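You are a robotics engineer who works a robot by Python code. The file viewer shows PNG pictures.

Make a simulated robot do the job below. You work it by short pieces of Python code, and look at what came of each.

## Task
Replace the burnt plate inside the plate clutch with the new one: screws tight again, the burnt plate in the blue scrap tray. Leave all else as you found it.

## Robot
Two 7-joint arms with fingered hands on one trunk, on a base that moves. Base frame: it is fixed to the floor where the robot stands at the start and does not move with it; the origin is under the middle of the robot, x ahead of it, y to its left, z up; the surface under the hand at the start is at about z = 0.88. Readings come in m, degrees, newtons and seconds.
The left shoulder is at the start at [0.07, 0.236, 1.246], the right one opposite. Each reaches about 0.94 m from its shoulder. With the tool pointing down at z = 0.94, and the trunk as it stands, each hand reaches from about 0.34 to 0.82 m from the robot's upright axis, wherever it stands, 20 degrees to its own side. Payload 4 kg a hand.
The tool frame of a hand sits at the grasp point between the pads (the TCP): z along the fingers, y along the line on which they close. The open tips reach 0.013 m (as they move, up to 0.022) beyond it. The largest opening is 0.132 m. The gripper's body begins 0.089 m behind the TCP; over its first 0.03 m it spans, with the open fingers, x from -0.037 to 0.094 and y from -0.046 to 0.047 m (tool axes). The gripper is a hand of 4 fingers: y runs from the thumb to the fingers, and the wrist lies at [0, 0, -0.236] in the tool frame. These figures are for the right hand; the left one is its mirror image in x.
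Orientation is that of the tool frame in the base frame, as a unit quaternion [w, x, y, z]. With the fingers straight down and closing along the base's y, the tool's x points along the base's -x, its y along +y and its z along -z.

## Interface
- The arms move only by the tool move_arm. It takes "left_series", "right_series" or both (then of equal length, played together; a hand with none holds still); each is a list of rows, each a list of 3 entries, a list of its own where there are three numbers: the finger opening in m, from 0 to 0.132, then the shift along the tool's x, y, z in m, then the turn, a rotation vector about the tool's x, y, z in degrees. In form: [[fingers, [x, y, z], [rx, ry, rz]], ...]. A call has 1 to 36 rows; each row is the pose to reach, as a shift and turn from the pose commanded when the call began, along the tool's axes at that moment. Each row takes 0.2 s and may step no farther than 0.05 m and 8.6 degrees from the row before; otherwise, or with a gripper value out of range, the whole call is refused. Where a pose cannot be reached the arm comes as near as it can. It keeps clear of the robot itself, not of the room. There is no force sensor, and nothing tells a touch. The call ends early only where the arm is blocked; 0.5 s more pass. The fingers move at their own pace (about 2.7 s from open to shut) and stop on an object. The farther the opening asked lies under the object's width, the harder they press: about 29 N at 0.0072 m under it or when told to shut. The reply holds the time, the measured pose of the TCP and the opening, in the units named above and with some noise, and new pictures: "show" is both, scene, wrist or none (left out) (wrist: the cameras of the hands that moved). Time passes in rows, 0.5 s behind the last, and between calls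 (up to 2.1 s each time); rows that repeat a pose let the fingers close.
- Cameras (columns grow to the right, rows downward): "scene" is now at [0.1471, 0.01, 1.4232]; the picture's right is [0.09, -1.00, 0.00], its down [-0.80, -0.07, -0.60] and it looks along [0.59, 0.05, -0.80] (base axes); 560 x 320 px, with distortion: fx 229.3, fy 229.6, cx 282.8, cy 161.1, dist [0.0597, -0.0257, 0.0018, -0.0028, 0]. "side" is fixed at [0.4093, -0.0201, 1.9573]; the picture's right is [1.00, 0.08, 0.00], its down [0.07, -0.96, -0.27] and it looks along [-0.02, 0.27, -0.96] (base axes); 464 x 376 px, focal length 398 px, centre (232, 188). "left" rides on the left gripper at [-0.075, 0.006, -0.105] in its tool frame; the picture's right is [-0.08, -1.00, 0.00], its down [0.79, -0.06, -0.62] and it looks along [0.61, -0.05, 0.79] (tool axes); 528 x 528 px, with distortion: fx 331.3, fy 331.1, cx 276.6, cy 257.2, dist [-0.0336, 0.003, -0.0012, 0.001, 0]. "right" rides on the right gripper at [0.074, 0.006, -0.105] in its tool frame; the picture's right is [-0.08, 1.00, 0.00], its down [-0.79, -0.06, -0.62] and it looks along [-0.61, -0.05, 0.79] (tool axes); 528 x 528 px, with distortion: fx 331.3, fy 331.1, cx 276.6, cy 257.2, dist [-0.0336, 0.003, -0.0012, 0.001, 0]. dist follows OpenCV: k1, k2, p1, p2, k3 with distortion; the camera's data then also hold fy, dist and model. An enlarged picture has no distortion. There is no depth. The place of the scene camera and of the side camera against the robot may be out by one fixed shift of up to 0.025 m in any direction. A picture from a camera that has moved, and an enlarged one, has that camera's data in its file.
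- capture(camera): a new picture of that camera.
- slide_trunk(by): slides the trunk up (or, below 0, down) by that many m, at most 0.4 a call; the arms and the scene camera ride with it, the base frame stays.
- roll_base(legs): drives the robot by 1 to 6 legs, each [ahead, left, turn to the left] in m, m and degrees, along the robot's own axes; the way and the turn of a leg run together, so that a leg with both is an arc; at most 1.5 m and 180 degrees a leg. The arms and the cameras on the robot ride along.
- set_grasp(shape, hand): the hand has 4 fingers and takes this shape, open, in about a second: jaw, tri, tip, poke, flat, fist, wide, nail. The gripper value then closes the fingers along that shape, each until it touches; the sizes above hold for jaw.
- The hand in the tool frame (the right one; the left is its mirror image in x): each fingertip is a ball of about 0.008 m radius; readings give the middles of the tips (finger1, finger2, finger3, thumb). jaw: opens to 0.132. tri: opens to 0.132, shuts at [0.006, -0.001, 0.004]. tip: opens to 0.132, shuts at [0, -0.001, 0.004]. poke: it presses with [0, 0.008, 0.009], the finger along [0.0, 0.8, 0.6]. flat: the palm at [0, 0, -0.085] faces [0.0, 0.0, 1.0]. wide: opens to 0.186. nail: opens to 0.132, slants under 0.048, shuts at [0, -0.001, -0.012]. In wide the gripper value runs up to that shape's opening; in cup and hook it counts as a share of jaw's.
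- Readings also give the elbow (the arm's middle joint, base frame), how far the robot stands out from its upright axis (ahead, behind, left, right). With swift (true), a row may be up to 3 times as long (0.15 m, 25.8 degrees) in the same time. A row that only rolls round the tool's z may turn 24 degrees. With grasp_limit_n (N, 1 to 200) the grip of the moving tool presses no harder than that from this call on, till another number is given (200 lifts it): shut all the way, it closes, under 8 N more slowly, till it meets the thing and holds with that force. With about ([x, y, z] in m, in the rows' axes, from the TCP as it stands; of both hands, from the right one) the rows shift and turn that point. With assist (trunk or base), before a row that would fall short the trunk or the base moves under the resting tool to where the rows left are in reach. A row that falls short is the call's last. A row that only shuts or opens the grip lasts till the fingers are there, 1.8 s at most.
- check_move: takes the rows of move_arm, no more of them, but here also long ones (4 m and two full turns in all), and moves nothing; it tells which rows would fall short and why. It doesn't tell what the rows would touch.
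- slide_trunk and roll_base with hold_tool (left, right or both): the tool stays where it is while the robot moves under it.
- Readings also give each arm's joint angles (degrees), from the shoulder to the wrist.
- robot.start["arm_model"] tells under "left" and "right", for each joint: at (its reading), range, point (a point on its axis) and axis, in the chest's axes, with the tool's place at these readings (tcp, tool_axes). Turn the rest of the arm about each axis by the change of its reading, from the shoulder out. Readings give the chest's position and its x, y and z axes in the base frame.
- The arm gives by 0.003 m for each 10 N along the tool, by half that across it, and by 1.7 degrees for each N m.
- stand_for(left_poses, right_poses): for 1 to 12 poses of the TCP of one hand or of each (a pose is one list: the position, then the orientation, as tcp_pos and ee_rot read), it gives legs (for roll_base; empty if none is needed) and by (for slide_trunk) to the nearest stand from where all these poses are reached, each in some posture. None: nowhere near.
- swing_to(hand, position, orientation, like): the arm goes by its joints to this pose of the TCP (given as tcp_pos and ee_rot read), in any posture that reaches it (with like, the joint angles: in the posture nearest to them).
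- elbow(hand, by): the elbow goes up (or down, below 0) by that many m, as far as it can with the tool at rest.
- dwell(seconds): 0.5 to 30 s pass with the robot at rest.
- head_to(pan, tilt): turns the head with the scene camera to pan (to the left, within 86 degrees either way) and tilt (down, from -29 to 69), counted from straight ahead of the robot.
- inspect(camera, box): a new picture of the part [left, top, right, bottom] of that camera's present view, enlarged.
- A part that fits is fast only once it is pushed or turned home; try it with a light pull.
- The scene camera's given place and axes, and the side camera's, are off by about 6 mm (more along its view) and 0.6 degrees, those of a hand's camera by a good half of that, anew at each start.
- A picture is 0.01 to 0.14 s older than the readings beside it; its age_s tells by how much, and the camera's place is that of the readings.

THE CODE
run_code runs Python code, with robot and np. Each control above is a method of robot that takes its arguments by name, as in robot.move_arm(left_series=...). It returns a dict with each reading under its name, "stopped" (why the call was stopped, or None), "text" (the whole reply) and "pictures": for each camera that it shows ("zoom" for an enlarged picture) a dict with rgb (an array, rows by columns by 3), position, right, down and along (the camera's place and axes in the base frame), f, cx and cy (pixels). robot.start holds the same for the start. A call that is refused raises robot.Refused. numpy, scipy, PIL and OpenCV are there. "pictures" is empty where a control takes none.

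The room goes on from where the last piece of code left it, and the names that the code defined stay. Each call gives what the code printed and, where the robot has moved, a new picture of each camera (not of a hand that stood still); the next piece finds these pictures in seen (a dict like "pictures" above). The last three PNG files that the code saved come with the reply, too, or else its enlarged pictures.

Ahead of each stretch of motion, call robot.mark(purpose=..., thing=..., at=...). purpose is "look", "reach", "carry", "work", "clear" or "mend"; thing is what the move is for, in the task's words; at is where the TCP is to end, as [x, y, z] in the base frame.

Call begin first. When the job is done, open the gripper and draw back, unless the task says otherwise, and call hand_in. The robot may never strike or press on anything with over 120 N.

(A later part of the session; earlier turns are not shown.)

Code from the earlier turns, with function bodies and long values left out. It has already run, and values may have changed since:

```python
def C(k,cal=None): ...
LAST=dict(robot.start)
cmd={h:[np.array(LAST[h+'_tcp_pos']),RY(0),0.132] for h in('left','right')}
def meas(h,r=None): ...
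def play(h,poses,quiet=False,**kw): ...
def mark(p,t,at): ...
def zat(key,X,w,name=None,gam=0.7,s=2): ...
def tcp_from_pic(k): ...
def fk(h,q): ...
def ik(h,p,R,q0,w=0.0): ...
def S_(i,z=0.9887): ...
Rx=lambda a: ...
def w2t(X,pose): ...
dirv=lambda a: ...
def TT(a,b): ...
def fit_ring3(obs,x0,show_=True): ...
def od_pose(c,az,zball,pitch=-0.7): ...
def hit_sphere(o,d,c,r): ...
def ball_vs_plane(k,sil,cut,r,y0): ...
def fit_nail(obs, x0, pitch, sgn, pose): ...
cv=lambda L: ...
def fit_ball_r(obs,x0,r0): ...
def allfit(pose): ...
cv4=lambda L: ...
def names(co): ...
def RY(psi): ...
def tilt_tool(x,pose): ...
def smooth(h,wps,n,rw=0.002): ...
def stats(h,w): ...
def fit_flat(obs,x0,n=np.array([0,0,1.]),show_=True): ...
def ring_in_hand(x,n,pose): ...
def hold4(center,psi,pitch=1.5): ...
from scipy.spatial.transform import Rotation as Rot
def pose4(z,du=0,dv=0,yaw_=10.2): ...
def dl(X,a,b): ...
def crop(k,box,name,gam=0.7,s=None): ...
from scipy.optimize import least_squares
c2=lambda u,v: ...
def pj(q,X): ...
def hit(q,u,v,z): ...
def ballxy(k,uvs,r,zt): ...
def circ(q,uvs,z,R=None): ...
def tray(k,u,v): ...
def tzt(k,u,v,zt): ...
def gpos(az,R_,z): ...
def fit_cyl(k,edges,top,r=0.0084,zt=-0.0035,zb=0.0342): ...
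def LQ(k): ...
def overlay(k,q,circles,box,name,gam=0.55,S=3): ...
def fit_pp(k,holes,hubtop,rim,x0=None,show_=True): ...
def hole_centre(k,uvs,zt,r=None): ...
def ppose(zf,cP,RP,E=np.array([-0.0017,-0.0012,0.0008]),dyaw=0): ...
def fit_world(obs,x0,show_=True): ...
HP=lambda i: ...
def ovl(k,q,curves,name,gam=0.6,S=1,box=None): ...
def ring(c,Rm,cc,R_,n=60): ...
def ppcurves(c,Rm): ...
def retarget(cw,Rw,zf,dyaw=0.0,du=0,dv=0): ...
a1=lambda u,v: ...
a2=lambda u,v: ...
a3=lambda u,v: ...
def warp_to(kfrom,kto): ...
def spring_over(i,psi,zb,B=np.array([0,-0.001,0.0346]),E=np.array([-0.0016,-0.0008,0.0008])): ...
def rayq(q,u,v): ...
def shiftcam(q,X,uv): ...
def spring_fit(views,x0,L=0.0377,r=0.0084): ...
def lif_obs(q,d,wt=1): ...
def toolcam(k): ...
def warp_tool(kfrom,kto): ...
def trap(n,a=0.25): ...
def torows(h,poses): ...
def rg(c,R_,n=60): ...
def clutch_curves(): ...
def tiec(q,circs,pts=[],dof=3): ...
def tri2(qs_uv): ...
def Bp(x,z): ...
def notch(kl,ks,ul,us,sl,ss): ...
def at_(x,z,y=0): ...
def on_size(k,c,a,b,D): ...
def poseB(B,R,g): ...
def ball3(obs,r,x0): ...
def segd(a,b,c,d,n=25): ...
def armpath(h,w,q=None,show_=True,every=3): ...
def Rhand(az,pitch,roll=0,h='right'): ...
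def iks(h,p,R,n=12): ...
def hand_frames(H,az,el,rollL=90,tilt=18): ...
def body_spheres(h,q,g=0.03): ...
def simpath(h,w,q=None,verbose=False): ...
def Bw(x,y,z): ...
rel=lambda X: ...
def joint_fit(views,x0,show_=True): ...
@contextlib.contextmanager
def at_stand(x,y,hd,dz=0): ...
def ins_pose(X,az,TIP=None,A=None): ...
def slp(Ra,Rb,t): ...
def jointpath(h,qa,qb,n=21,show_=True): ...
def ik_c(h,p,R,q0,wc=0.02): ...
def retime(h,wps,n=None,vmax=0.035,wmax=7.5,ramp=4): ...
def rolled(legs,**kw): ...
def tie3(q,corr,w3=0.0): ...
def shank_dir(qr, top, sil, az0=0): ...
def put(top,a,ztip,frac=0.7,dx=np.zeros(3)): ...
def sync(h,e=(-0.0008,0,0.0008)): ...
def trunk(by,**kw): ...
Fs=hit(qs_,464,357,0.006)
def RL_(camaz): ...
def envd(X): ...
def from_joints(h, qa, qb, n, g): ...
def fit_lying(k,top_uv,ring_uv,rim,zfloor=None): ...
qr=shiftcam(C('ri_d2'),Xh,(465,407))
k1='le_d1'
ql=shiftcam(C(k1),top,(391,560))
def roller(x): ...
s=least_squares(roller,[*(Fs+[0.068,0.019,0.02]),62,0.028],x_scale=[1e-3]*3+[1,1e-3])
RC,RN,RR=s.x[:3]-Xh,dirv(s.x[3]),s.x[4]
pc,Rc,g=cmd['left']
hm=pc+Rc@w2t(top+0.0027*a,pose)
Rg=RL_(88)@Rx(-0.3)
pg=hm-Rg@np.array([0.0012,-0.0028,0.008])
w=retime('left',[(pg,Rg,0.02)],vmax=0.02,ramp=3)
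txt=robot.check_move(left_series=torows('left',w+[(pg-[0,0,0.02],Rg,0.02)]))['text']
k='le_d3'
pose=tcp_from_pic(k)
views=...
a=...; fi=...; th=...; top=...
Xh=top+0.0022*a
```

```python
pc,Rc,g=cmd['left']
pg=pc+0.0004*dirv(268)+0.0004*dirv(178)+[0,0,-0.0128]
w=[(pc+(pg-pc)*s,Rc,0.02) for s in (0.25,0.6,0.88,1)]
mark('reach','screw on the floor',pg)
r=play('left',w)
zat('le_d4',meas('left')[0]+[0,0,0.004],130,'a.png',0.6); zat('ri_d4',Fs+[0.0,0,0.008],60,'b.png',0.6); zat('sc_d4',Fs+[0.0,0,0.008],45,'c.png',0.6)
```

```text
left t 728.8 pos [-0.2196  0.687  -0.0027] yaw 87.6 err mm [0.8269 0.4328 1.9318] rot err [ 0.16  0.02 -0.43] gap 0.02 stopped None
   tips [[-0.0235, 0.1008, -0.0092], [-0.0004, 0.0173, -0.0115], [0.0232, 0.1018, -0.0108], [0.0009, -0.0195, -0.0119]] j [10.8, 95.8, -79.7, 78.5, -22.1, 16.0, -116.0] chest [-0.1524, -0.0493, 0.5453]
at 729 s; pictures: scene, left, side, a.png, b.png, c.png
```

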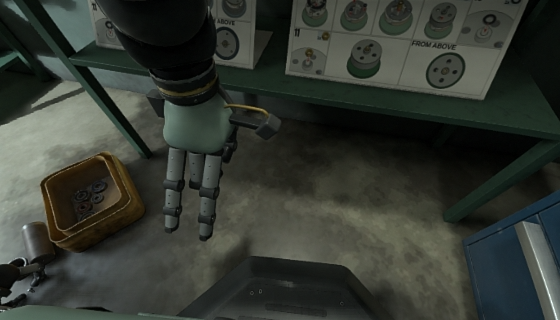

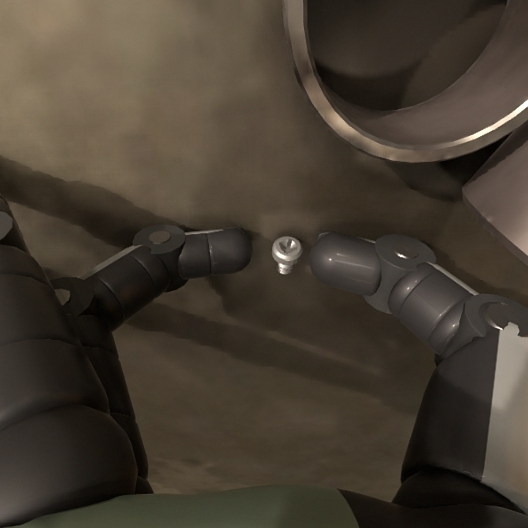

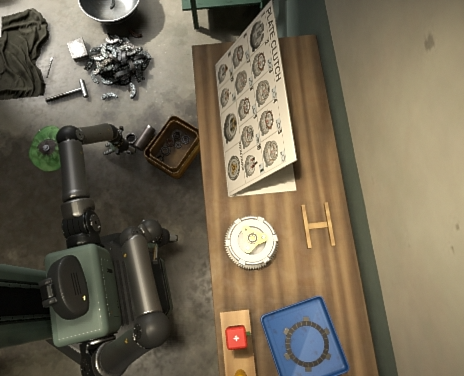

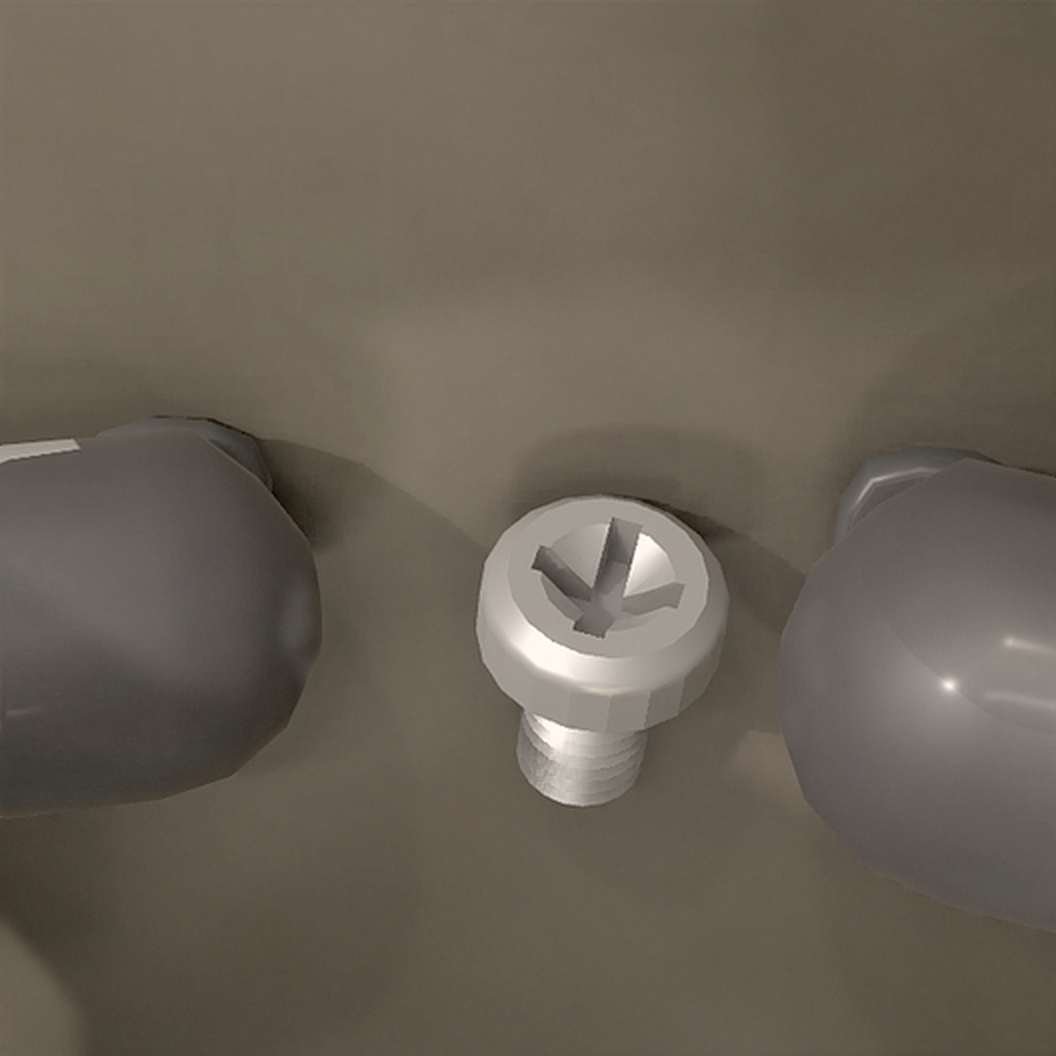

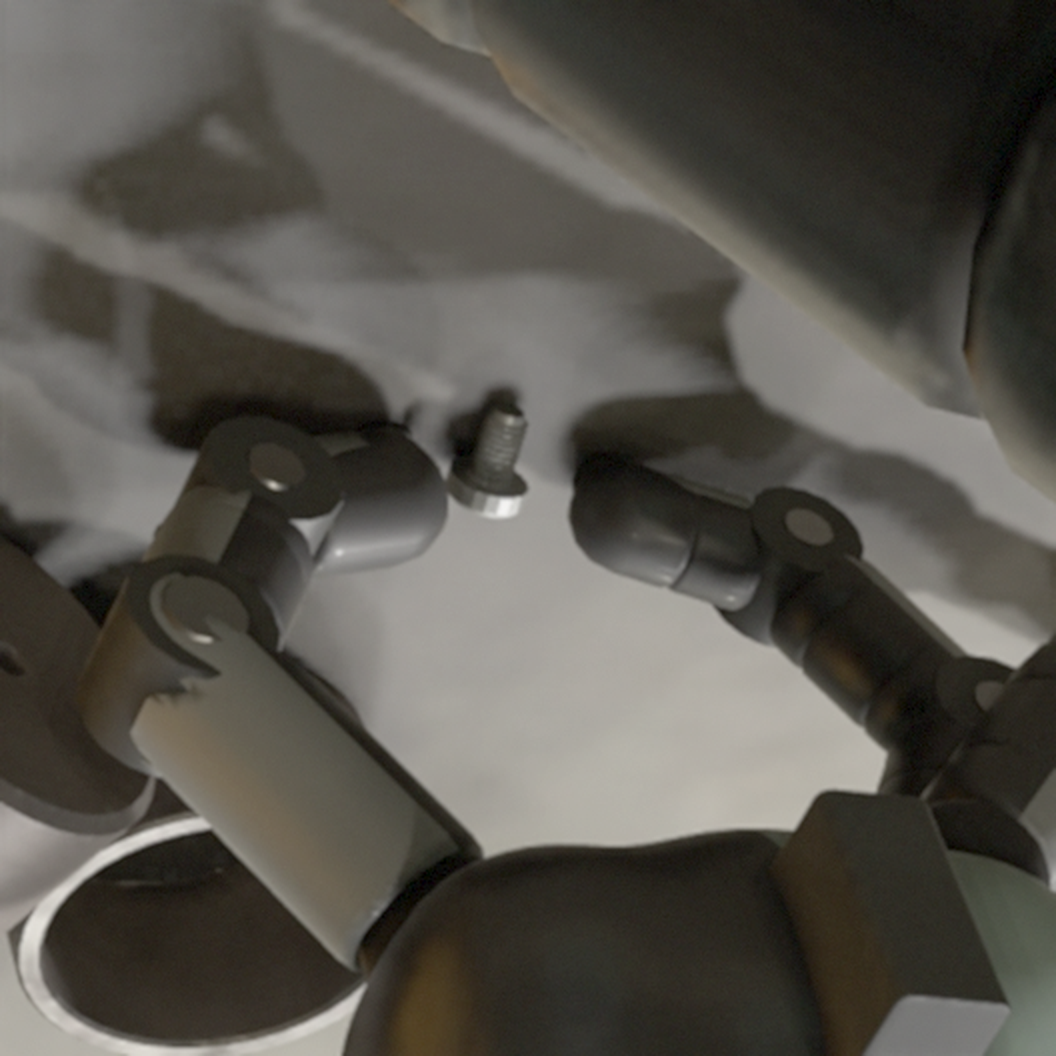

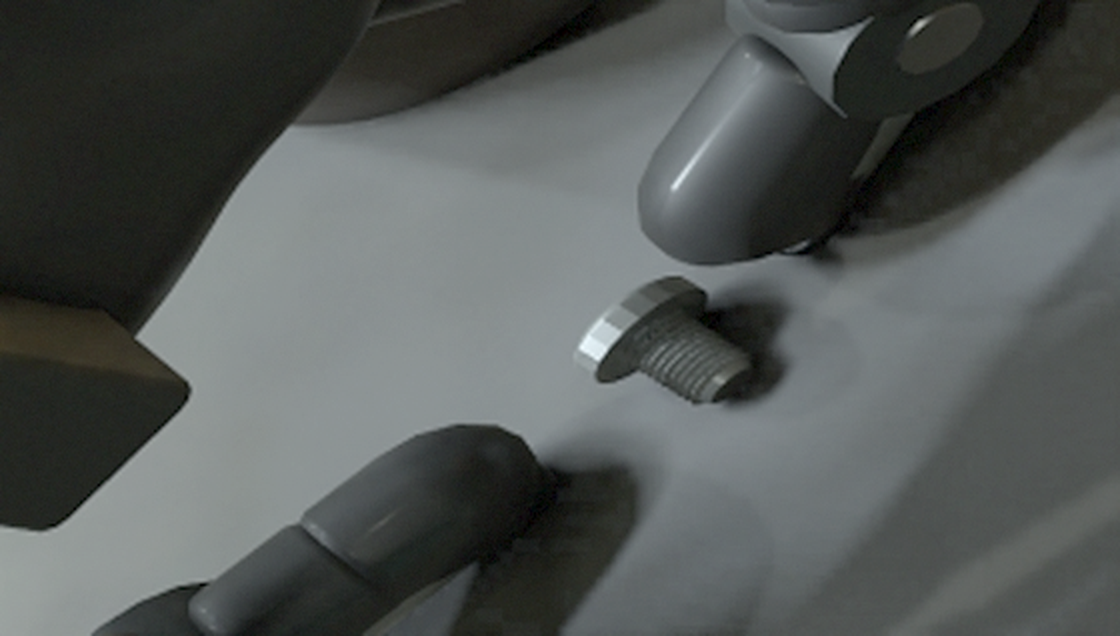

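```python
k='le_d4'; pose=tcp_from_pic(k)
views=[(C(k),0,dict(fi=[(321,628),(314,565),(289,722),(234,773),(278,503)],th=[(778,700),(787,628),(800,795),(858,850),(826,552)],pts=[(0,609,577),(0.0141,580,754)],rim=[(477,625),(729,622)])),
 (C('ri_d4'),1,dict(th=[(447,502),(437,462),(432,545),(400,564)],fi=[(569,512),(577,485),(588,553),(613,571)],pts=[(0.0155,509,412),(0.0044,491,478)])),
 (C('sc_d4'),1,dict(th=[(637,208),(649,166),(660,247),(710,265),(760,257)],fi=[(545,480),(520,437),(470,424)],pts=[(0.0155,734,384),(0.0044,652,333)]))]
th,fi,top,a=joint_fit(views,np.r_[pose[0]+pose[1]@[0,-0.02,-0.011],pose[0]+pose[1]@[0,0.018,-0.009],top,np.radians(268),-0.23])
Xh=top+0.0022*a
print('thumb',rel(th),(w2t(th,pose)*1000).round(1),'finger',rel(fi),(w2t(fi,pose)*1000).round(1),'head mid tool',(w2t(Xh,pose)*1000).round(1),'axis az',np.degrees(np.arctan2(a[1],a[0])),np.degrees(np.arcsin(a[2])),Xh)
bl=0.5*(rel(th)+rel(fi)); print(bl)
```

```text
res [-0.1 -0.1  0.2 -0.2 -0.   0.1  0.1  0.  -0.1 -0.1  0.  -0.1  0.   0.1  0.  -0.  -0.2  0.2 -0.  -0.   0.1 -0.  -0.1  0.   0.2 -0.3 -0.2  0.1  0.2
 -0.   0.   0.1 -0.1 -0.  -0.1  0.1 -0.  -0.1 -0.1  0.1]
thumb [ 0.4 16.8  3.6] [  1.5 -19.6 -10.8] finger [  0.5 -20.6   2.2] [ 1.8 17.8 -9.2] head mid tool [ 1.2 -2.8 -7.1] axis az -91.85300847713448 -16.44951884221138 [-0.2162  0.6845  0.0035]
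[ 0.45 -1.9   2.9 ]
at 729 s; pictures: none, as the robot has not moved
```

```python
pc,Rc,g=cmd['left']
w=[(pc,Rc,0.0)]+[(pc+[0,0,z],Rc,0.0) for z in (0.003,0.009,0.016,0.020)]
mark('carry','screw',w[-1][0])
r=play('left',w,grasp_limit_n=4)
pl=meas('left')[0]
zat('le_d5',pl+[0,0,0.004],130,'a.png',0.6); zat('ri_d5',pl+[0.0,0,0.008],60,'b.png',0.6); zat('sc_d5',pl+[0.0,0,0.008],45,'c.png',0.6)
```

```text
left t 730.8 pos [-0.2193  0.6864  0.0169] yaw 87.7 err mm [ 1.1269 -0.1672  1.5318] rot err [ 0.16  0.18 -0.27] gap 0.0052 stopped None
   tips [[-0.0228, 0.088, -0.0016], [-0.0002, 0.0091, -0.0108], [0.0234, 0.0898, -0.0037], [-0.0007, -0.0145, -0.0127]] j [11.0, 98.9, -79.1, 81.4, -23.0, 16.2, -115.7] chest [-0.1524, -0.0493, 0.5453]
at 731 s; pictures: scene, left, side, a.png, b.png, c.png
```

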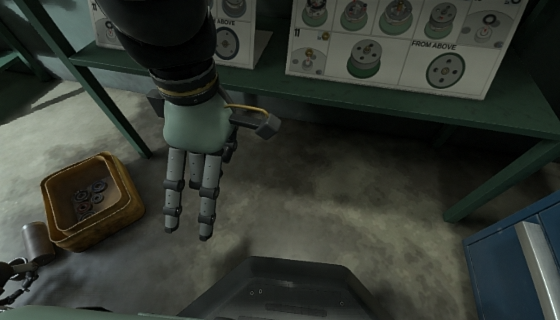

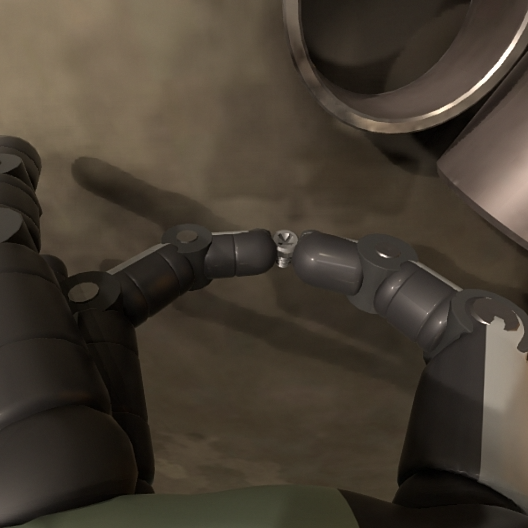

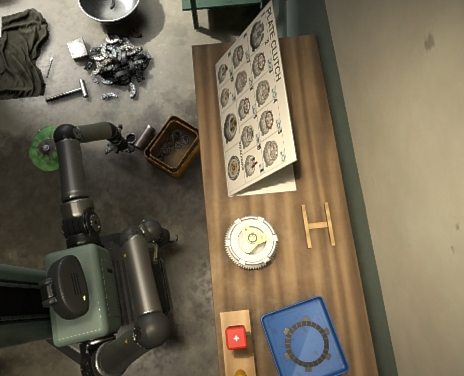

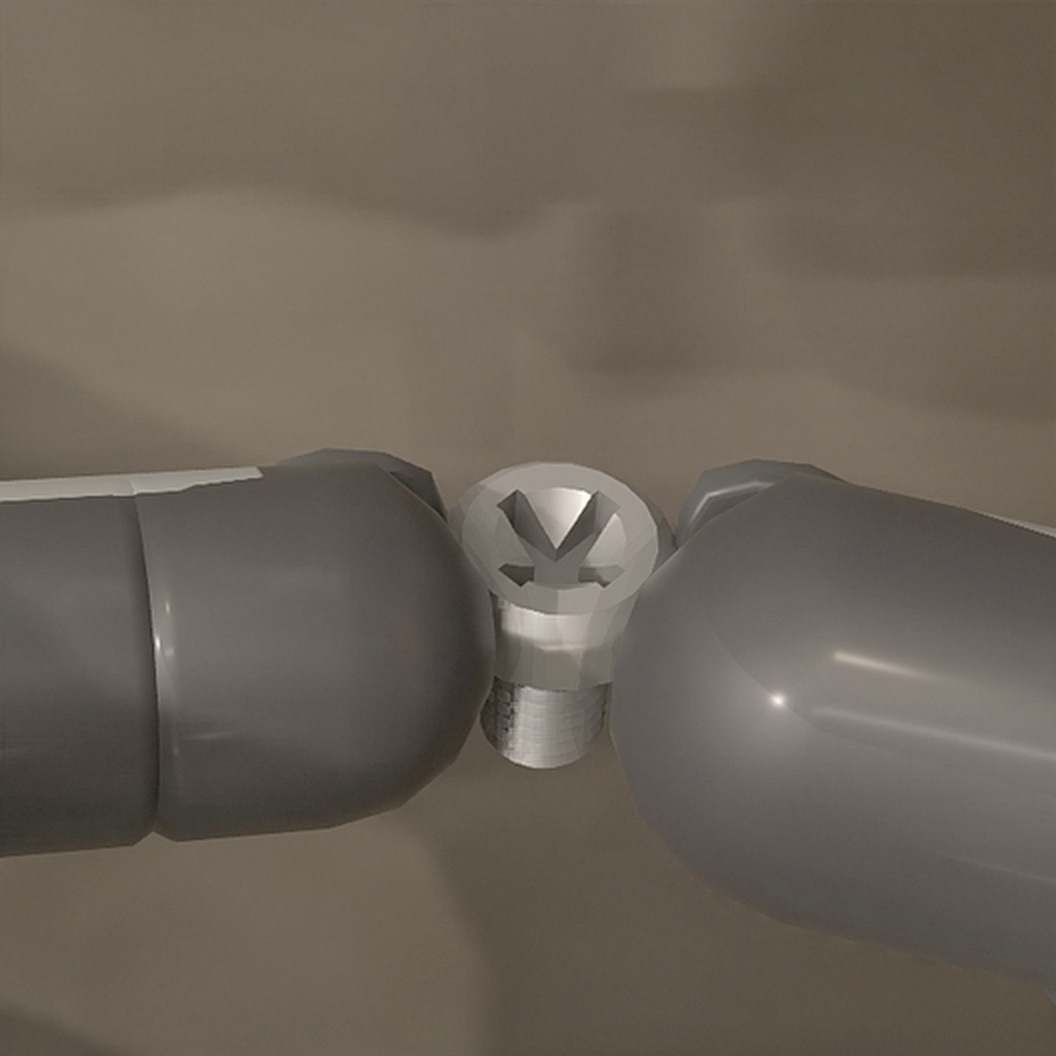

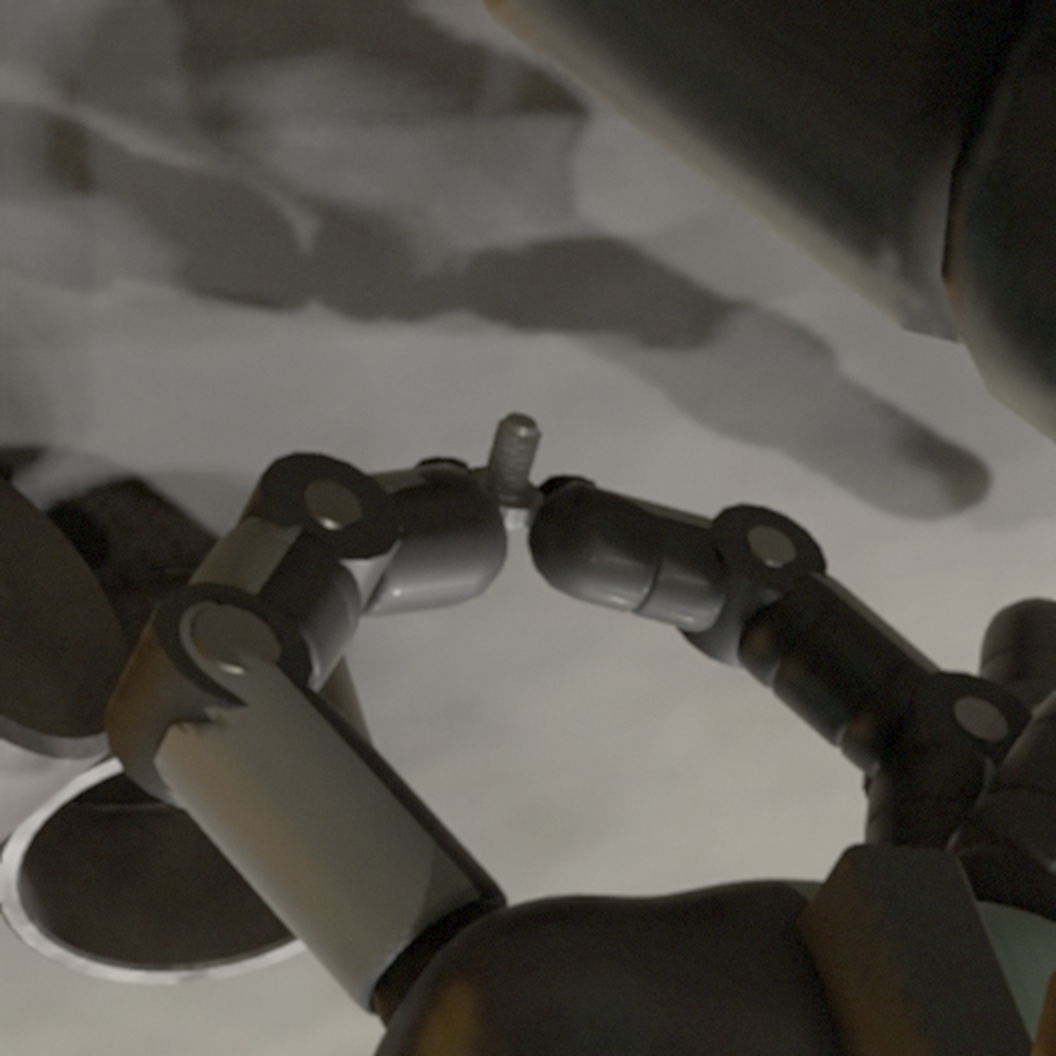

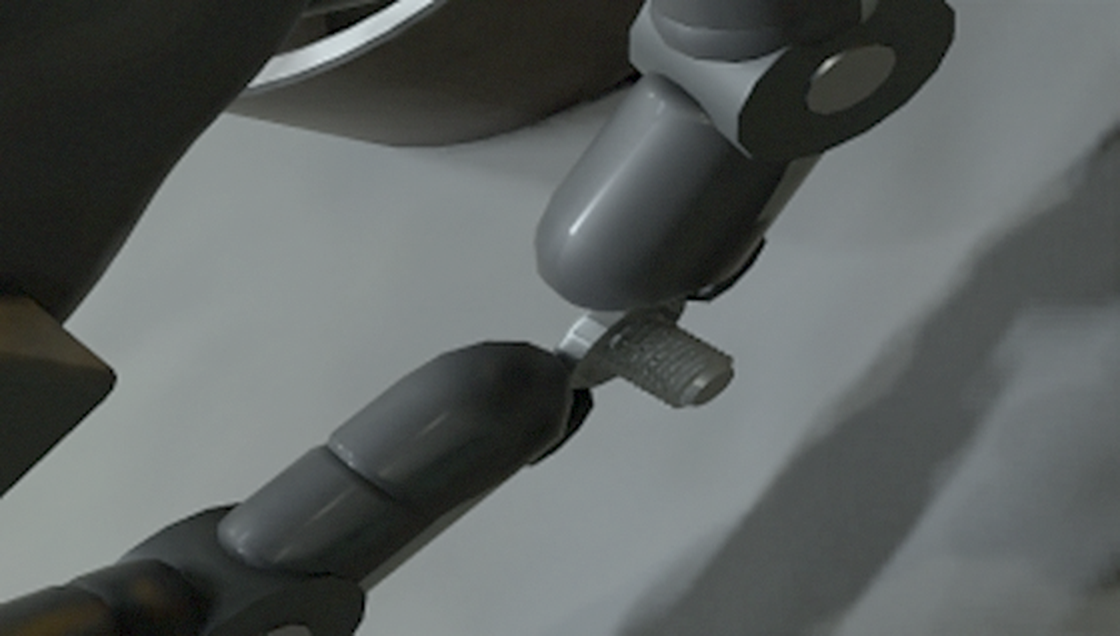

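```python
k='le_d5'; pose=tcp_from_pic(k)
views=[(C(k),0,dict(fi=[(495,655),(488,592),(460,750),(402,803),(452,528)],th=[(610,720),(620,648),(633,812),(690,868),(660,568)],pts=[(0,560,538),(0.0141,543,716)],rim=[(440,575),(686,572)])),
 (C('ri_d5'),1,dict(th=[(507,540),(497,500),(492,580),(460,600)],fi=[(529,540),(538,512),(548,581),(573,599)],pts=[(0.0155,521,422),(0.0044,505,488)])),
 (C('sc_d5'),1,dict(th=[(534,250),(546,207),(557,290),(608,311),(660,303)],fi=[(572,400),(553,353),(500,341)],pts=[(0.0155,711,385),(0.0044,628,339)]))]
views[0][2].pop('rim')
th,fi,top,a=joint_fit(views,np.r_[pose[0]+pose[1]@[0,-0.014,-0.011],pose[0]+pose[1]@[0,0.009,-0.009],pose[0]+pose[1]@[-0.001,-0.003,-0.006],np.radians(268),-0.23])
tt,ft_,TOPl=w2t(th,pose),w2t(fi,pose),w2t(top,pose); cam=toolcam(k)['position']; sc=(0.0016-cam[0])/(0.5*(tt[0]+ft_[0])-cam[0])
tt,ft_,TOPl=[cam+(v-cam)*sc for v in (tt,ft_,TOPl)]; Al=pose[1].T@a
print(sc,(tt*1000).round(1),(ft_*1000).round(1),'top',(TOPl*1000).round(1),'axis',Al.round(3),np.degrees(np.arcsin(Al[2])))
def ins_pose_l(X,az,A=None,TOP=None):
    A=Al if A is None else A; TOP=TOPl if TOP is None else TOP
    R=Rhand(az,np.degrees(np.arcsin(A[2])),0,'left'); v=R@A; R=Rot.from_rotvec(np.cross(v,[0,0,-1.])).as_matrix()@R
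    return X-R@(TOP+0.0155*A),R
b=LAST['robot x, y, heading']
for dz in (0,-0.1):
  with at_stand(b[0],b[1],b[2],dz):
    for az in (-35,-50):
        p,R=ins_pose_l(S_(1,0.977),az); s=iks('left',p,R,14)
        print(dz,az)
        for m,q in s[:6]: print('   ',round(m),q.round(0).astype(int).tolist(),fk('left',q)[2][3].round(2),simpath('left',[(p,R,0)],q)['cl'])
```

```text
res [-0.  -0.1  0.3  0.   0.1  0.   0.1 -0.   0.   0.1 -0.1 -0.1  0.1  0.1 -0.2  0.  -0.2 -0.2  0.  -0.3 -0.1  0.   0.2 -0.2 -0.2 -0.   0.2  0.2 -0.1
  0.1 -0.1  0.1  0.2 -0.1  0.  -0.  -0.1 -0.1]
0.9381467185938287 [  1.7 -12.9 -11.3] [ 1.5  8.6 -9.6] top [-1.2 -1.8 -4. ] axis [ 0.97  -0.051  0.237] 13.692018649559435
0 -35
    35 [20, 29, -23, 109, -40, -14, 131] [-0.08  0.38  0.97] {'sheet': (np.float64(0.009), 0), 'clutch': (np.float64(0.027), 0)}
    35 [21, 31, -26, 109, -38, -14, 132] [-0.08  0.39  0.97] {'sheet': (np.float64(0.009), 0), 'clutch': (np.float64(0.027), 0)}
    35 [24, 36, -33, 109, -31, -12, 136] [-0.08  0.42  0.99] {'sheet': (np.float64(0.009), 0), 'clutch': (np.float64(0.027), 0)}
    34 [25, 37, -34, 110, -30, -12, 136] [-0.08  0.42  1.  ] {'sheet': (np.float64(0.009), 0), 'clutch': (np.float64(0.027), 0)}
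    27 [38, 47, -55, 110, -16, -9, 145] [-0.07  0.47  1.05] {'sheet': (np.float64(0.009), 0), 'clutch': (np.float64(0.027), 0)}
    24 [45, 49, -65, 110, -10, -8, 148] [-0.06  0.48  1.08] {'sheet': (np.float64(0.009), 0), 'clutch': (np.float64(0.027), 0)}
0 -50
    28 [28, 28, -21, 96, -56, 1, 127] [-0.04  0.39  0.99] {'sheet': (np.float64(0.009), 0), 'clutch': (np.float64(0.025), 0)}
    0 [25, 4, 8, 91, -84, -18, 114] [-0.    0.27  0.95] {'sheet': (np.float64(0.009), 0), 'clutch': (np.float64(0.025), 0)}
-0.1 -35
    27 [28, 26, -16, 115, -55, -21, 145] [-0.04  0.39  0.88] {'sheet': (np.float64(0.009), 0), 'clutch': (np.float64(0.027), 0)}
    23 [33, 35, -26, 116, -45, -18, 149] [-0.04  0.43  0.92] {'sheet': (np.float64(0.009), 0), 'clutch': (np.float64(0.027), 0)}
    22 [33, 35, -27, 116, -44, -18, 150] [-0.05  0.43  0.92] {'sheet': (np.float64(0.009), 0), 'clutch': (np.float64(0.027), 0)}
    15 [44, 47, -46, 117, -29, -14, 157] [-0.05  0.48  0.98] {'sheet': (np.float64(0.009), 0), 'clutch': (np.float64(0.027), 0)}
    0 [-58, 147, 24, 116, 36, -15, -172] [0.04 0.44 1.28] {'sheet': (np.float64(0.009), 0), 'clutch': (np.float64(0.027), 0)}
-0.1 -50
    20 [36, 27, -16, 103, -64, -3, 140] [-0.01  0.4   0.91] {'sheet': (np.float64(0.009), 0), 'clutch': (np.float64(0.025), 0)}
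    19 [36, 26, -16, 103, -65, -3, 139] [-0.01  0.4   0.91] {'sheet': (np.float64(0.009), 0), 'clutch': (np.float64(0.025), 0)}
    17 [35, 24, -14, 102, -67, -5, 138] [-0.    0.39  0.9 ] {'sheet': (np.float64(0.009), 0), 'clutch': (np.float64(0.025), 0)}
    0 [-61, 146, 25, 106, 38, 7, -172] [0.04 0.45 1.27] {'sheet': (np.float64(0.009), 0), 'clutch': (np.float64(0.025), 0)}
at 731 s; pictures: none, as the robot has not moved
```

```python
AZ=-42
qa=np.array(LAST['left_joint angles'])
def rdist(q,dz):
    qr_=np.array(LAST['right_joint angles']); A=body_spheres('right',qr_); B=body_spheres('left',q)
    return min(np.linalg.norm(a[0]-b_[0])-a[1]-b_[1] for a in A for b_ in B)
with at_stand(b[0],b[1],b[2],0.0):
    for tcp,az in ((np.array([0.17,0.46,1.05]),-5),(np.array([0.13,0.56,1.03]),15),(np.array([0.22,0.36,1.07]),-25),(np.array([0.10,0.62,1.02]),30)):
        p,R=ins_pose_l(tcp,az); qb,e=ik_c('left',p,R,np.array([15,40,-30,110,-10,-15,130.]))
        print(tcp,az,qb.round(0),round(e,1)); print('  ',jointpath('left',qa,qb,show_=False),'right arm',round(min(rdist(qa+(qb-qa)*t,0) for t in np.linspace(0,1,11)),3))
        print('  ',[fk('left',qa+(qb-qa)*t)[0].round(2).tolist() for t in np.linspace(0,1,6)])
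        sv=list(cmd['left']); cmd['left']=[p,R,0]; pI,RI=ins_pose_l(S_(1,0.9793+0.03),AZ)
        w=retime('left',[(pI-0.09*dirv(-50)+[0,0,0.02],slp(R,RI,0.8),0),(pI,RI,0),(pI-[0,0,0.033],RI,0)]); cmd['left']=sv
        print('  ',simpath('left',w,qb))
```

```text
[0.17 0.46 1.05] -5 [-32.  35.  52. 134. -52.   1. 148.] 0.0
   {'sheet': (0.094, 12), 'bench': (0.031, 13)} right arm 0.161
   [[-0.22, 0.68, 0.72], [-0.0, 0.53, 0.69], [0.16, 0.4, 0.75], [0.24, 0.35, 0.87], [0.24, 0.39, 0.99], [0.17, 0.46, 1.06]]
   {'q': array([ 22.,  25., -18., 103., -52.,  -8., 128.]), 'e': np.float64(0.0), 'dq': 7, 'marg': 32, 'elbow': array([-0.06,  0.37,  0.96]), 'cl': {'sheet': (np.float64(-0.0), 12), 'clutch': (np.float64(0.025), 16)}}
[0.13 0.56 1.03] 15 [-30.  26.  57. 130. -51. -10. 144.] 0.0
   {'sheet': (0.066, 13), 'bench': (-0.002, 12)} right arm 0.156
   [[-0.22, 0.68, 0.72], [0.02, 0.53, 0.68], [0.18, 0.41, 0.75], [0.27, 0.39, 0.87], [0.25, 0.46, 0.98], [0.13, 0.56, 1.04]]
   {'q': array([ 20.,  20., -12., 102., -57., -11., 125.]), 'e': np.float64(0.0), 'dq': 7, 'marg': 27, 'elbow': array([-0.06,  0.35,  0.95]), 'cl': {'sheet': (np.float64(-0.002), 15), 'clutch': (np.float64(0.025), 19)}}
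[0.22 0.36 1.07] -25 [-22.  47.  37. 133. -52.   8. 151.] 0.0
   {'sheet': (0.098, 13), 'bench': (0.041, 13)} right arm 0.13
   [[-0.22, 0.68, 0.72], [-0.02, 0.54, 0.69], [0.14, 0.42, 0.76], [0.22, 0.34, 0.87], [0.25, 0.33, 0.99], [0.22, 0.36, 1.08]]
   {'q': array([ 23.,  28., -21., 103., -48.,  -7., 129.]), 'e': np.float64(0.0), 'dq': 9, 'marg': 36, 'elbow': array([-0.07,  0.38,  0.97]), 'cl': {'sheet': (np.float64(-0.001), 8), 'clutch': (np.float64(0.025), 13)}}
[0.1  0.62 1.02] 30 [-24.  19.  59. 128. -49. -22. 139.] 0.0
   {'sheet': (0.035, 12), 'bench': (-0.015, 11)} right arm 0.147
   [[-0.22, 0.68, 0.72], [0.04, 0.54, 0.68], [0.22, 0.43, 0.76], [0.3, 0.42, 0.89], [0.26, 0.52, 0.99], [0.1, 0.62, 1.03]]
   {'q': array([ 19.,  15.,  -6., 101., -63., -14., 122.]), 'e': np.float64(0.0), 'dq': 8, 'marg': 21, 'elbow': array([-0.05,  0.32,  0.94]), 'cl': {'sheet': (np.float64(-0.001), 17), 'clutch': (np.float64(0.025), 21)}}
at 731 s; pictures: none, as the robot has not moved
```

```python
with at_stand(b[0],b[1],b[2],0.05):
    for tcp,az in ((np.array([0.10,0.70,1.0]),30),(np.array([0.02,0.78,0.98]),50),(np.array([0.12,0.64,1.0]),15),(np.array([0.14,0.60,0.98]),5)):
        p,R=ins_pose_l(tcp,az); sols=[(m,q) for m,q in iks('left',p,R,16) if q[6]>60]
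        print(tcp,az)
        for m,qb in sols[:6:2]:
            print('  ',round(m),qb.round(0),fk('left',qb)[2][3].round(2),jointpath('left',qa,qb,show_=False),'xmax',max(fk('left',qa+(qb-qa)*t)[0][0] for t in np.linspace(0,1,11)).round(2),'zmin',min(fk('left',qa+(qb-qa)*t)[0][2] for t in np.linspace(0,1,11)).round(2))
            sv=list(cmd['left']); cmd['left']=[p,R,0]; pI,RI=ins_pose_l(S_(1,0.9793+0.03),AZ)
            w=retime('left',[(np.array([0.24,0.42,1.04]),slp(R,RI,0.5),0),(pI-0.09*dirv(-55)+[0,0,0.015],slp(R,RI,0.85),0),(pI,RI,0),(pI-[0,0,0.033],RI,0)]); cmd['left']=sv
            print('       ',simpath('left',w,qb))
```

```text
[0.1 0.7 1. ] 30
   37 [-19.  22.  56. 107. -45. -13. 124.] [-0.29  0.31  1.  ] {'sheet': (0.029, 12), 'bench': (-0.015, 10)} xmax 0.3 zmin 0.73
        {'q': array([ 16.,  13.,  -5.,  96., -61., -12., 113.]), 'e': np.float64(0.0), 'dq': 6, 'marg': 23, 'elbow': array([-0.07,  0.3 ,  0.98]), 'cl': {'sheet': (np.float64(-0.003), 19), 'clutch': (np.float64(0.025), 23)}}
   7 [ 11.   9.  79. 103. -77. -30. 108.] [-0.12  0.3   0.97] {'sheet': (0.015, 9), 'bench': (-0.015, 7)} xmax 0.35 zmin 0.75
        {'q': array([ 17.,  -4.,  14.,  92., -79., -26., 103.]), 'e': np.float64(0.0), 'dq': 7, 'marg': 5, 'elbow': array([-0.03,  0.22,  0.97]), 'cl': {'sheet': (np.float64(-0.003), 19), 'clutch': (np.float64(0.025), 23)}}
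   2 [  75.  107. -125.  108.   36.  -10.  170.] [-0.34  0.49  1.3 ] {'bench': (0.14, 13)} xmax 0.1 zmin 0.77
        {'q': array([  75.,   47., -113.,  101.,   17.,    4.,  160.]), 'e': np.float64(0.0), 'dq': 6, 'marg': 12, 'elbow': array([0.  , 0.49, 1.22]), 'cl': {'sheet': (np.float64(-0.003), 19), 'clutch': (np.float64(0.025), 23)}}
[0.02 0.78 0.98] 50
   34 [ -3.  11.  70. 102. -44. -26. 107.] [-0.2   0.28  0.96] {'sheet': (0.001, 9), 'bench': (-0.015, 7)} xmax 0.35 zmin 0.74
        {'q': array([ 16.,  -2.,  11.,  93., -77., -24., 105.]), 'e': np.float64(0.0), 'dq': 8, 'marg': 7, 'elbow': array([-0.04,  0.23,  0.97]), 'cl': {'sheet': (np.float64(-0.004), 22), 'clutch': (np.float64(0.025), 26)}}
   4 [ 122.  129. -143.  104.   14.  -16.  154.] [-0.4   0.41  1.17] {} xmax 0.02 zmin 0.77
        {'q': array([  88.,   40., -135.,  100.,   31.,    1.,  168.]), 'e': np.float64(0.0), 'dq': 7, 'marg': 4, 'elbow': array([0.04, 0.48, 1.27]), 'cl': {'sheet': (np.float64(-0.004), 22), 'clutch': (np.float64(0.025), 26)}}
   0 [  91.  110. -139.  102.   36.  -22.  172.] [-0.36  0.48  1.27] {} xmax 0.02 zmin 0.77
        {'q': array([  84.,   43., -128.,  100.,   26.,    2.,  165.]), 'e': np.float64(0.0), 'dq': 6, 'marg': 7, 'elbow': array([0.03, 0.48, 1.25]), 'cl': {'sheet': (np.float64(-0.004), 22), 'clutch': (np.float64(0.025), 26)}}
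[0.12 0.64 1.  ] 15
   28 [-38.  36.  47. 109. -32.   5. 135.] [-0.37  0.36  1.07] {'sheet': (0.074, 13), 'bench': (0.014, 14)} xmax 0.24 zmin 0.73
        {'q': array([ 19.,  27., -22.,  98., -46.,  -4., 122.]), 'e': np.float64(0.0), 'dq': 6, 'marg': 38, 'elbow': array([-0.08,  0.37,  1.01]), 'cl': {'sheet': (np.float64(-0.003), 17), 'clutch': (np.float64(0.025), 21)}}
   12 [ -7.  17.  65. 105. -72. -11. 118.] [-0.22  0.31  0.97] {'sheet': (0.037, 11), 'bench': (-0.011, 9)} xmax 0.3 zmin 0.74
        {'q': array([ 16.,  -0.,   9.,  93., -75., -22., 105.]), 'e': np.float64(0.0), 'dq': 6, 'marg': 9, 'elbow': array([-0.04,  0.24,  0.97]), 'cl': {'sheet': (np.float64(-0.003), 17), 'clutch': (np.float64(0.025), 21)}}
[0.14 0.6  0.98] 5
   9 [  93.  108. -138.  107.   26.   14.  160.] [-0.35  0.49  1.27] {'bench': (0.127, 18)} xmax 0.14 zmin 0.77
        {'q': array([  81.,   44., -123.,  100.,   23.,    3.,  163.]), 'e': np.float64(0.0), 'dq': 5, 'marg': 9, 'elbow': array([0.02, 0.49, 1.24]), 'cl': {'sheet': (np.float64(-0.002), 15), 'clutch': (np.float64(0.025), 20)}}
   3 [ 35. 100. -97. 106.  46.   9. 169.] [-0.29  0.52  1.32] {'bench': (0.119, 17)} xmax 0.14 zmin 0.77
        {'q': array([ 53.,  49., -81., 101.,  -3.,   5., 148.]), 'e': np.float64(0.0), 'dq': 5, 'marg': 24, 'elbow': array([-0.04,  0.48,  1.15]), 'cl': {'sheet': (np.float64(-0.002), 15), 'clutch': (np.float64(0.025), 20)}}
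   0 [ -0. 100. -68. 105.  54.   6. 172.] [-0.26  0.52  1.33] {'bench': (0.118, 17)} xmax 0.14 zmin 0.77
        {'q': array([ 36.,  44., -55., 101., -19.,   4., 138.]), 'e': np.float64(0.0), 'dq': 7, 'marg': 34, 'elbow': array([-0.07,  0.46,  1.09]), 'cl': {'sheet': (np.float64(-0.002), 15), 'clutch': (np.float64(0.025), 20)}}
at 731 s; pictures: none, as the robot has not moved
```

```python
def body_spheres(h,q,g=0.03):
    p,R,J=fk(h,q); out=[]
    for a,b_,r_ in ((J[2],J[3],0.065),(J[3],J[4],0.055),(J[4],J[5],0.05)):
        for t in np.linspace(0,1,6): out.append((a+(b_-a)*t,r_))
    s=1 if h=='right' else -1
    L=[((x,y,z),r_) for x in (-0.023,0.023) for y,z,r_ in ((0.102,-0.011,0.009),(0.085,-0.032,0.011),(0.068,-0.053,0.012),(0.045,-0.08,0.013))]
    L+=[((0,-0.058-g*0.25,-0.043),0.014),((0,0,-0.115),0.052),((0,0,-0.17),0.042),((s*0.078,0.006,-0.112),0.025)]
    return out+[(p+R@np.array(a),r_) for a,r_ in L]
with at_stand(b[0],b[1],b[2],0.03):
    for qb in ([15,85,-68,105,20,5,135],[10,75,-55,108,10,0,130],[10,65,-45,110,0,0,128]):
        qb=np.array(qb,float); p,R,J=fk('left',qb)
        print(qb,p.round(2),'z',R[:,2].round(2),'cam',(-R[:,0]).round(2),J[3].round(2),jointpath('left',qa,qb,show_=False),'right',round(min(rdist(qa+(qb-qa)*t,0) for t in np.linspace(0,1,11)),3))
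        sv=list(cmd['left']); cmd['left']=[p,R,0]; pI,RI=ins_pose_l(S_(1,0.9793+0.03),AZ)
        w=retime('left',[(np.array([0.25,0.38,1.03]),slp(R,RI,0.55),0),(pI-0.08*dirv(-50)+[0,0,0.015],slp(R,RI,0.9),0),(pI,RI,0),(pI-[0,0,0.033],RI,0)]); cmd['left']=sv
        print('       ',simpath('left',w,qb))
```

```text
[ 15.  85. -68. 105.  20.   5. 135.] [0.21 0.49 0.86] z [ 0.88 -0.11 -0.47] cam [ 0.37 -0.45  0.81] [-0.24  0.53  1.22] {'sheet': (0.076, 20), 'bench': (0.01, 20)} right 0.172
        {'q': array([ 40.,  46., -60., 103., -17.,   3., 142.]), 'e': np.float64(0.0), 'dq': 6, 'marg': 30, 'elbow': array([-0.06,  0.47,  1.09]), 'cl': {'sheet': (np.float64(0.003), 15), 'clutch': (np.float64(0.031), 19), 'bench': (np.float64(0.009), 0)}}
[ 10.  75. -55. 108.  10.   0. 130.] [0.27 0.41 0.86] z [ 0.88 -0.2  -0.44] cam [ 0.33 -0.42  0.85] [-0.23  0.52  1.17] {'sheet': (0.036, 20), 'bench': (-0.011, 20)} right 0.162
        {'q': array([ 37.,  45., -54., 103., -20.,   2., 140.]), 'e': np.float64(0.0), 'dq': 6, 'marg': 32, 'elbow': array([-0.06,  0.46,  1.08]), 'cl': {'sheet': (np.float64(0.002), 13), 'clutch': (np.float64(0.031), 18), 'bench': (np.float64(-0.011), 0)}}
[ 10.  65. -45. 110.   0.   0. 128.] [0.32 0.33 0.9 ] z [ 0.88 -0.33 -0.33] cam [ 0.21 -0.36  0.91] [-0.21  0.5   1.12] {'sheet': (0.001, 20), 'clutch': (0.139, 20), 'bench': (-0.015, 18)} right 0.152
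        {'q': array([ 35.,  43., -50., 103., -23.,   2., 138.]), 'e': np.float64(0.0), 'dq': 8, 'marg': 34, 'elbow': array([-0.07,  0.46,  1.07]), 'cl': {'sheet': (np.float64(0.002), 13), 'clutch': (np.float64(0.031), 17), 'bench': (np.float64(0.022), 0)}}
at 731 s; pictures: none, as the robot has not moved
```

```python
def approach_l(p,R,zt=0.030):
    sv=list(cmd['left']); cmd['left']=[p,R,0]; pI,RI=ins_pose_l(S_(1,0.9793+zt),AZ)
    w=retime('left',[(np.array([0.22,0.33,1.05]),slp(R,RI,0.6),0),(np.array([0.31,0.175,1.05]),slp(R,RI,0.95),0),(pI+[0,0,0.005]-[0.02,0,0],RI,0),(pI,RI,0)],vmax=0.03,wmax=6); cmd['left']=sv
    return w,pI,RI
with at_stand(b[0],b[1],b[2],0.03):
    for tcp,az,roll in (((0.10,0.58,1.0),0,25),((0.10,0.58,1.0),0,-25),((0.06,0.62,0.98),10,25),((0.06,0.62,0.98),10,-25)):
        p=np.array(tcp); R=Rhand(az,20,roll,'left'); qb,e=ik('left',p,R,np.array([20,95,-78,108,30,5,140.]),0.02)
        print(tcp,az,roll,qb.round(0),round(e,1),jointpath('left',qa,qb,show_=False),[fk('left',qa+(qb-qa)*t)[0].round(2).tolist() for t in (0.25,0.5,0.75)])
        w,pI,RI=approach_l(p,R); print('    ',len(w),simpath('left',w+[(pI-[0,0,0.033],RI,0)],qb))
```

```text
(0.1, 0.58, 1.0) 0 25 [ 22. 111. -87. 112.  44.  15. 148.] 0.0 {} [[-0.12, 0.67, 0.77], [-0.03, 0.65, 0.82], [0.05, 0.61, 0.9]]
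     24 {'q': array([ 42.,  47., -62., 103., -15.,   3., 143.]), 'e': np.float64(0.0), 'dq': 6, 'marg': 29, 'elbow': array([-0.06,  0.47,  1.1 ]), 'cl': {'sheet': (np.float64(0.017), 24), 'clutch': (np.float64(0.031), 24)}}
(0.1, 0.58, 1.0) 0 -25 [ 116.  131. -127.  114.  -23.   19.  172.] 0.1 {} [[-0.13, 0.7, 0.82], [-0.07, 0.68, 0.88], [0.0, 0.64, 0.93]]
     24 {'q': array([  90.,   42., -133.,  102.,   29.,    1.,  168.]), 'e': np.float64(0.0), 'dq': 13, 'marg': 4, 'elbow': array([0.03, 0.48, 1.26]), 'cl': {'sheet': (np.float64(0.017), 24), 'clutch': (np.float64(0.031), 24)}}
(0.06, 0.62, 0.98) 10 25 [ 20. 109. -94. 110.  53.   9. 151.] 0.0 {} [[-0.13, 0.68, 0.77], [-0.05, 0.66, 0.81], [0.02, 0.64, 0.89]]
     26 {'q': array([ 42.,  47., -62., 103., -15.,   3., 143.]), 'e': np.float64(0.0), 'dq': 6, 'marg': 29, 'elbow': array([-0.06,  0.47,  1.1 ]), 'cl': {'sheet': (np.float64(0.017), 26), 'clutch': (np.float64(0.031), 26)}}
(0.06, 0.62, 0.98) 10 -25 [ 115.  135. -128.  112.  -19.   16.  172.] 0.0 {} [[-0.15, 0.71, 0.83], [-0.1, 0.71, 0.89], [-0.04, 0.68, 0.93]]
     26 {'q': array([  90.,   42., -133.,  102.,   29.,    1.,  168.]), 'e': np.float64(0.0), 'dq': 11, 'marg': 4, 'elbow': array([0.03, 0.48, 1.26]), 'cl': {'sheet': (np.float64(0.017), 26), 'clutch': (np.float64(0.031), 26)}}
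at 731 s; pictures: none, as the robot has not moved
```

```python
mark('carry','screw',S_(1,0.995))
r=trunk(0.37)
if not r['stopped']: r=trunk(0.36)
zat('le_d6',meas('left')[0]+[0,0,0.004],130,'a.png',0.6)
```

```text
chest [-0.1522, -0.0466, 0.9147] None
left t 735.7 pos [-0.2194  0.6872  0.3858] yaw 87.7 err mm [1.0269 0.6328 0.4318] rot err [ 0.16  0.18 -0.27] gap 0.0051 stopped None
   tips [[-0.0227, 0.0863, -0.0015], [-0.0002, 0.0091, -0.0108], [0.0229, 0.0877, -0.0009], [-0.0007, -0.0145, -0.0127]] j [11.3, 98.9, -79.6, 81.6, -22.8, 16.1, -115.6] chest [-0.1522, -0.0466, 0.9147]
right t 735.7 pos [0.1172 0.1805 0.8105] yaw 100.5 err mm [-2.8  0.5  0.5] rot err [-0.42  0.21  0.46] gap 0.0138 stopped None
   tips [[0.0232, 0.1023, -0.0115], [0.0004, 0.0154, -0.01], [-0.0232, 0.1026, -0.0116], [0.0005, -0.0161, -0.0142]] j [137.3, -6.6, -94.7, 102.0, -66.8, 43.6, 33.7] chest [-0.1522, -0.0466, 0.9147]
chest [-0.152, -0.0469, 1.2762] None
left t 740.7 pos [-0.2195  0.6868  0.7444] yaw 87.7 err mm [ 0.9269  0.2328 -0.9682] rot err [ 0.16  0.18 -0.27] gap 0.0042 stopped None
   tips [[-0.0227, 0.0863, -0.0015], [0.0, 0.008, -0.0111], [0.0228, 0.0873, -0.0002], [-0.0001, -0.0143, -0.0123]] j [12.1, 99.0, -80.2, 81.8, -23.0, 15.9, -115.7] chest [-0.152, -0.0469, 1.2762]
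right t 740.7 pos [0.1184 0.1819 1.1713] yaw 100.5 err mm [-1.6  1.9  1.3] rot err [-0.42  0.21  0.46] gap 0.0138 stopped None
   tips [[0.0232, 0.1023, -0.0115], [0.0004, 0.0154, -0.01], [-0.0232, 0.1026, -0.0116], [0.0005, -0.0161, -0.0142]] j [137.2, -6.5, -94.4, 102.2, -67.1, 43.5, 33.7] chest [-0.152, -0.0469, 1.2762]
at 741 s; pictures: scene, right, left, side, a.png
```

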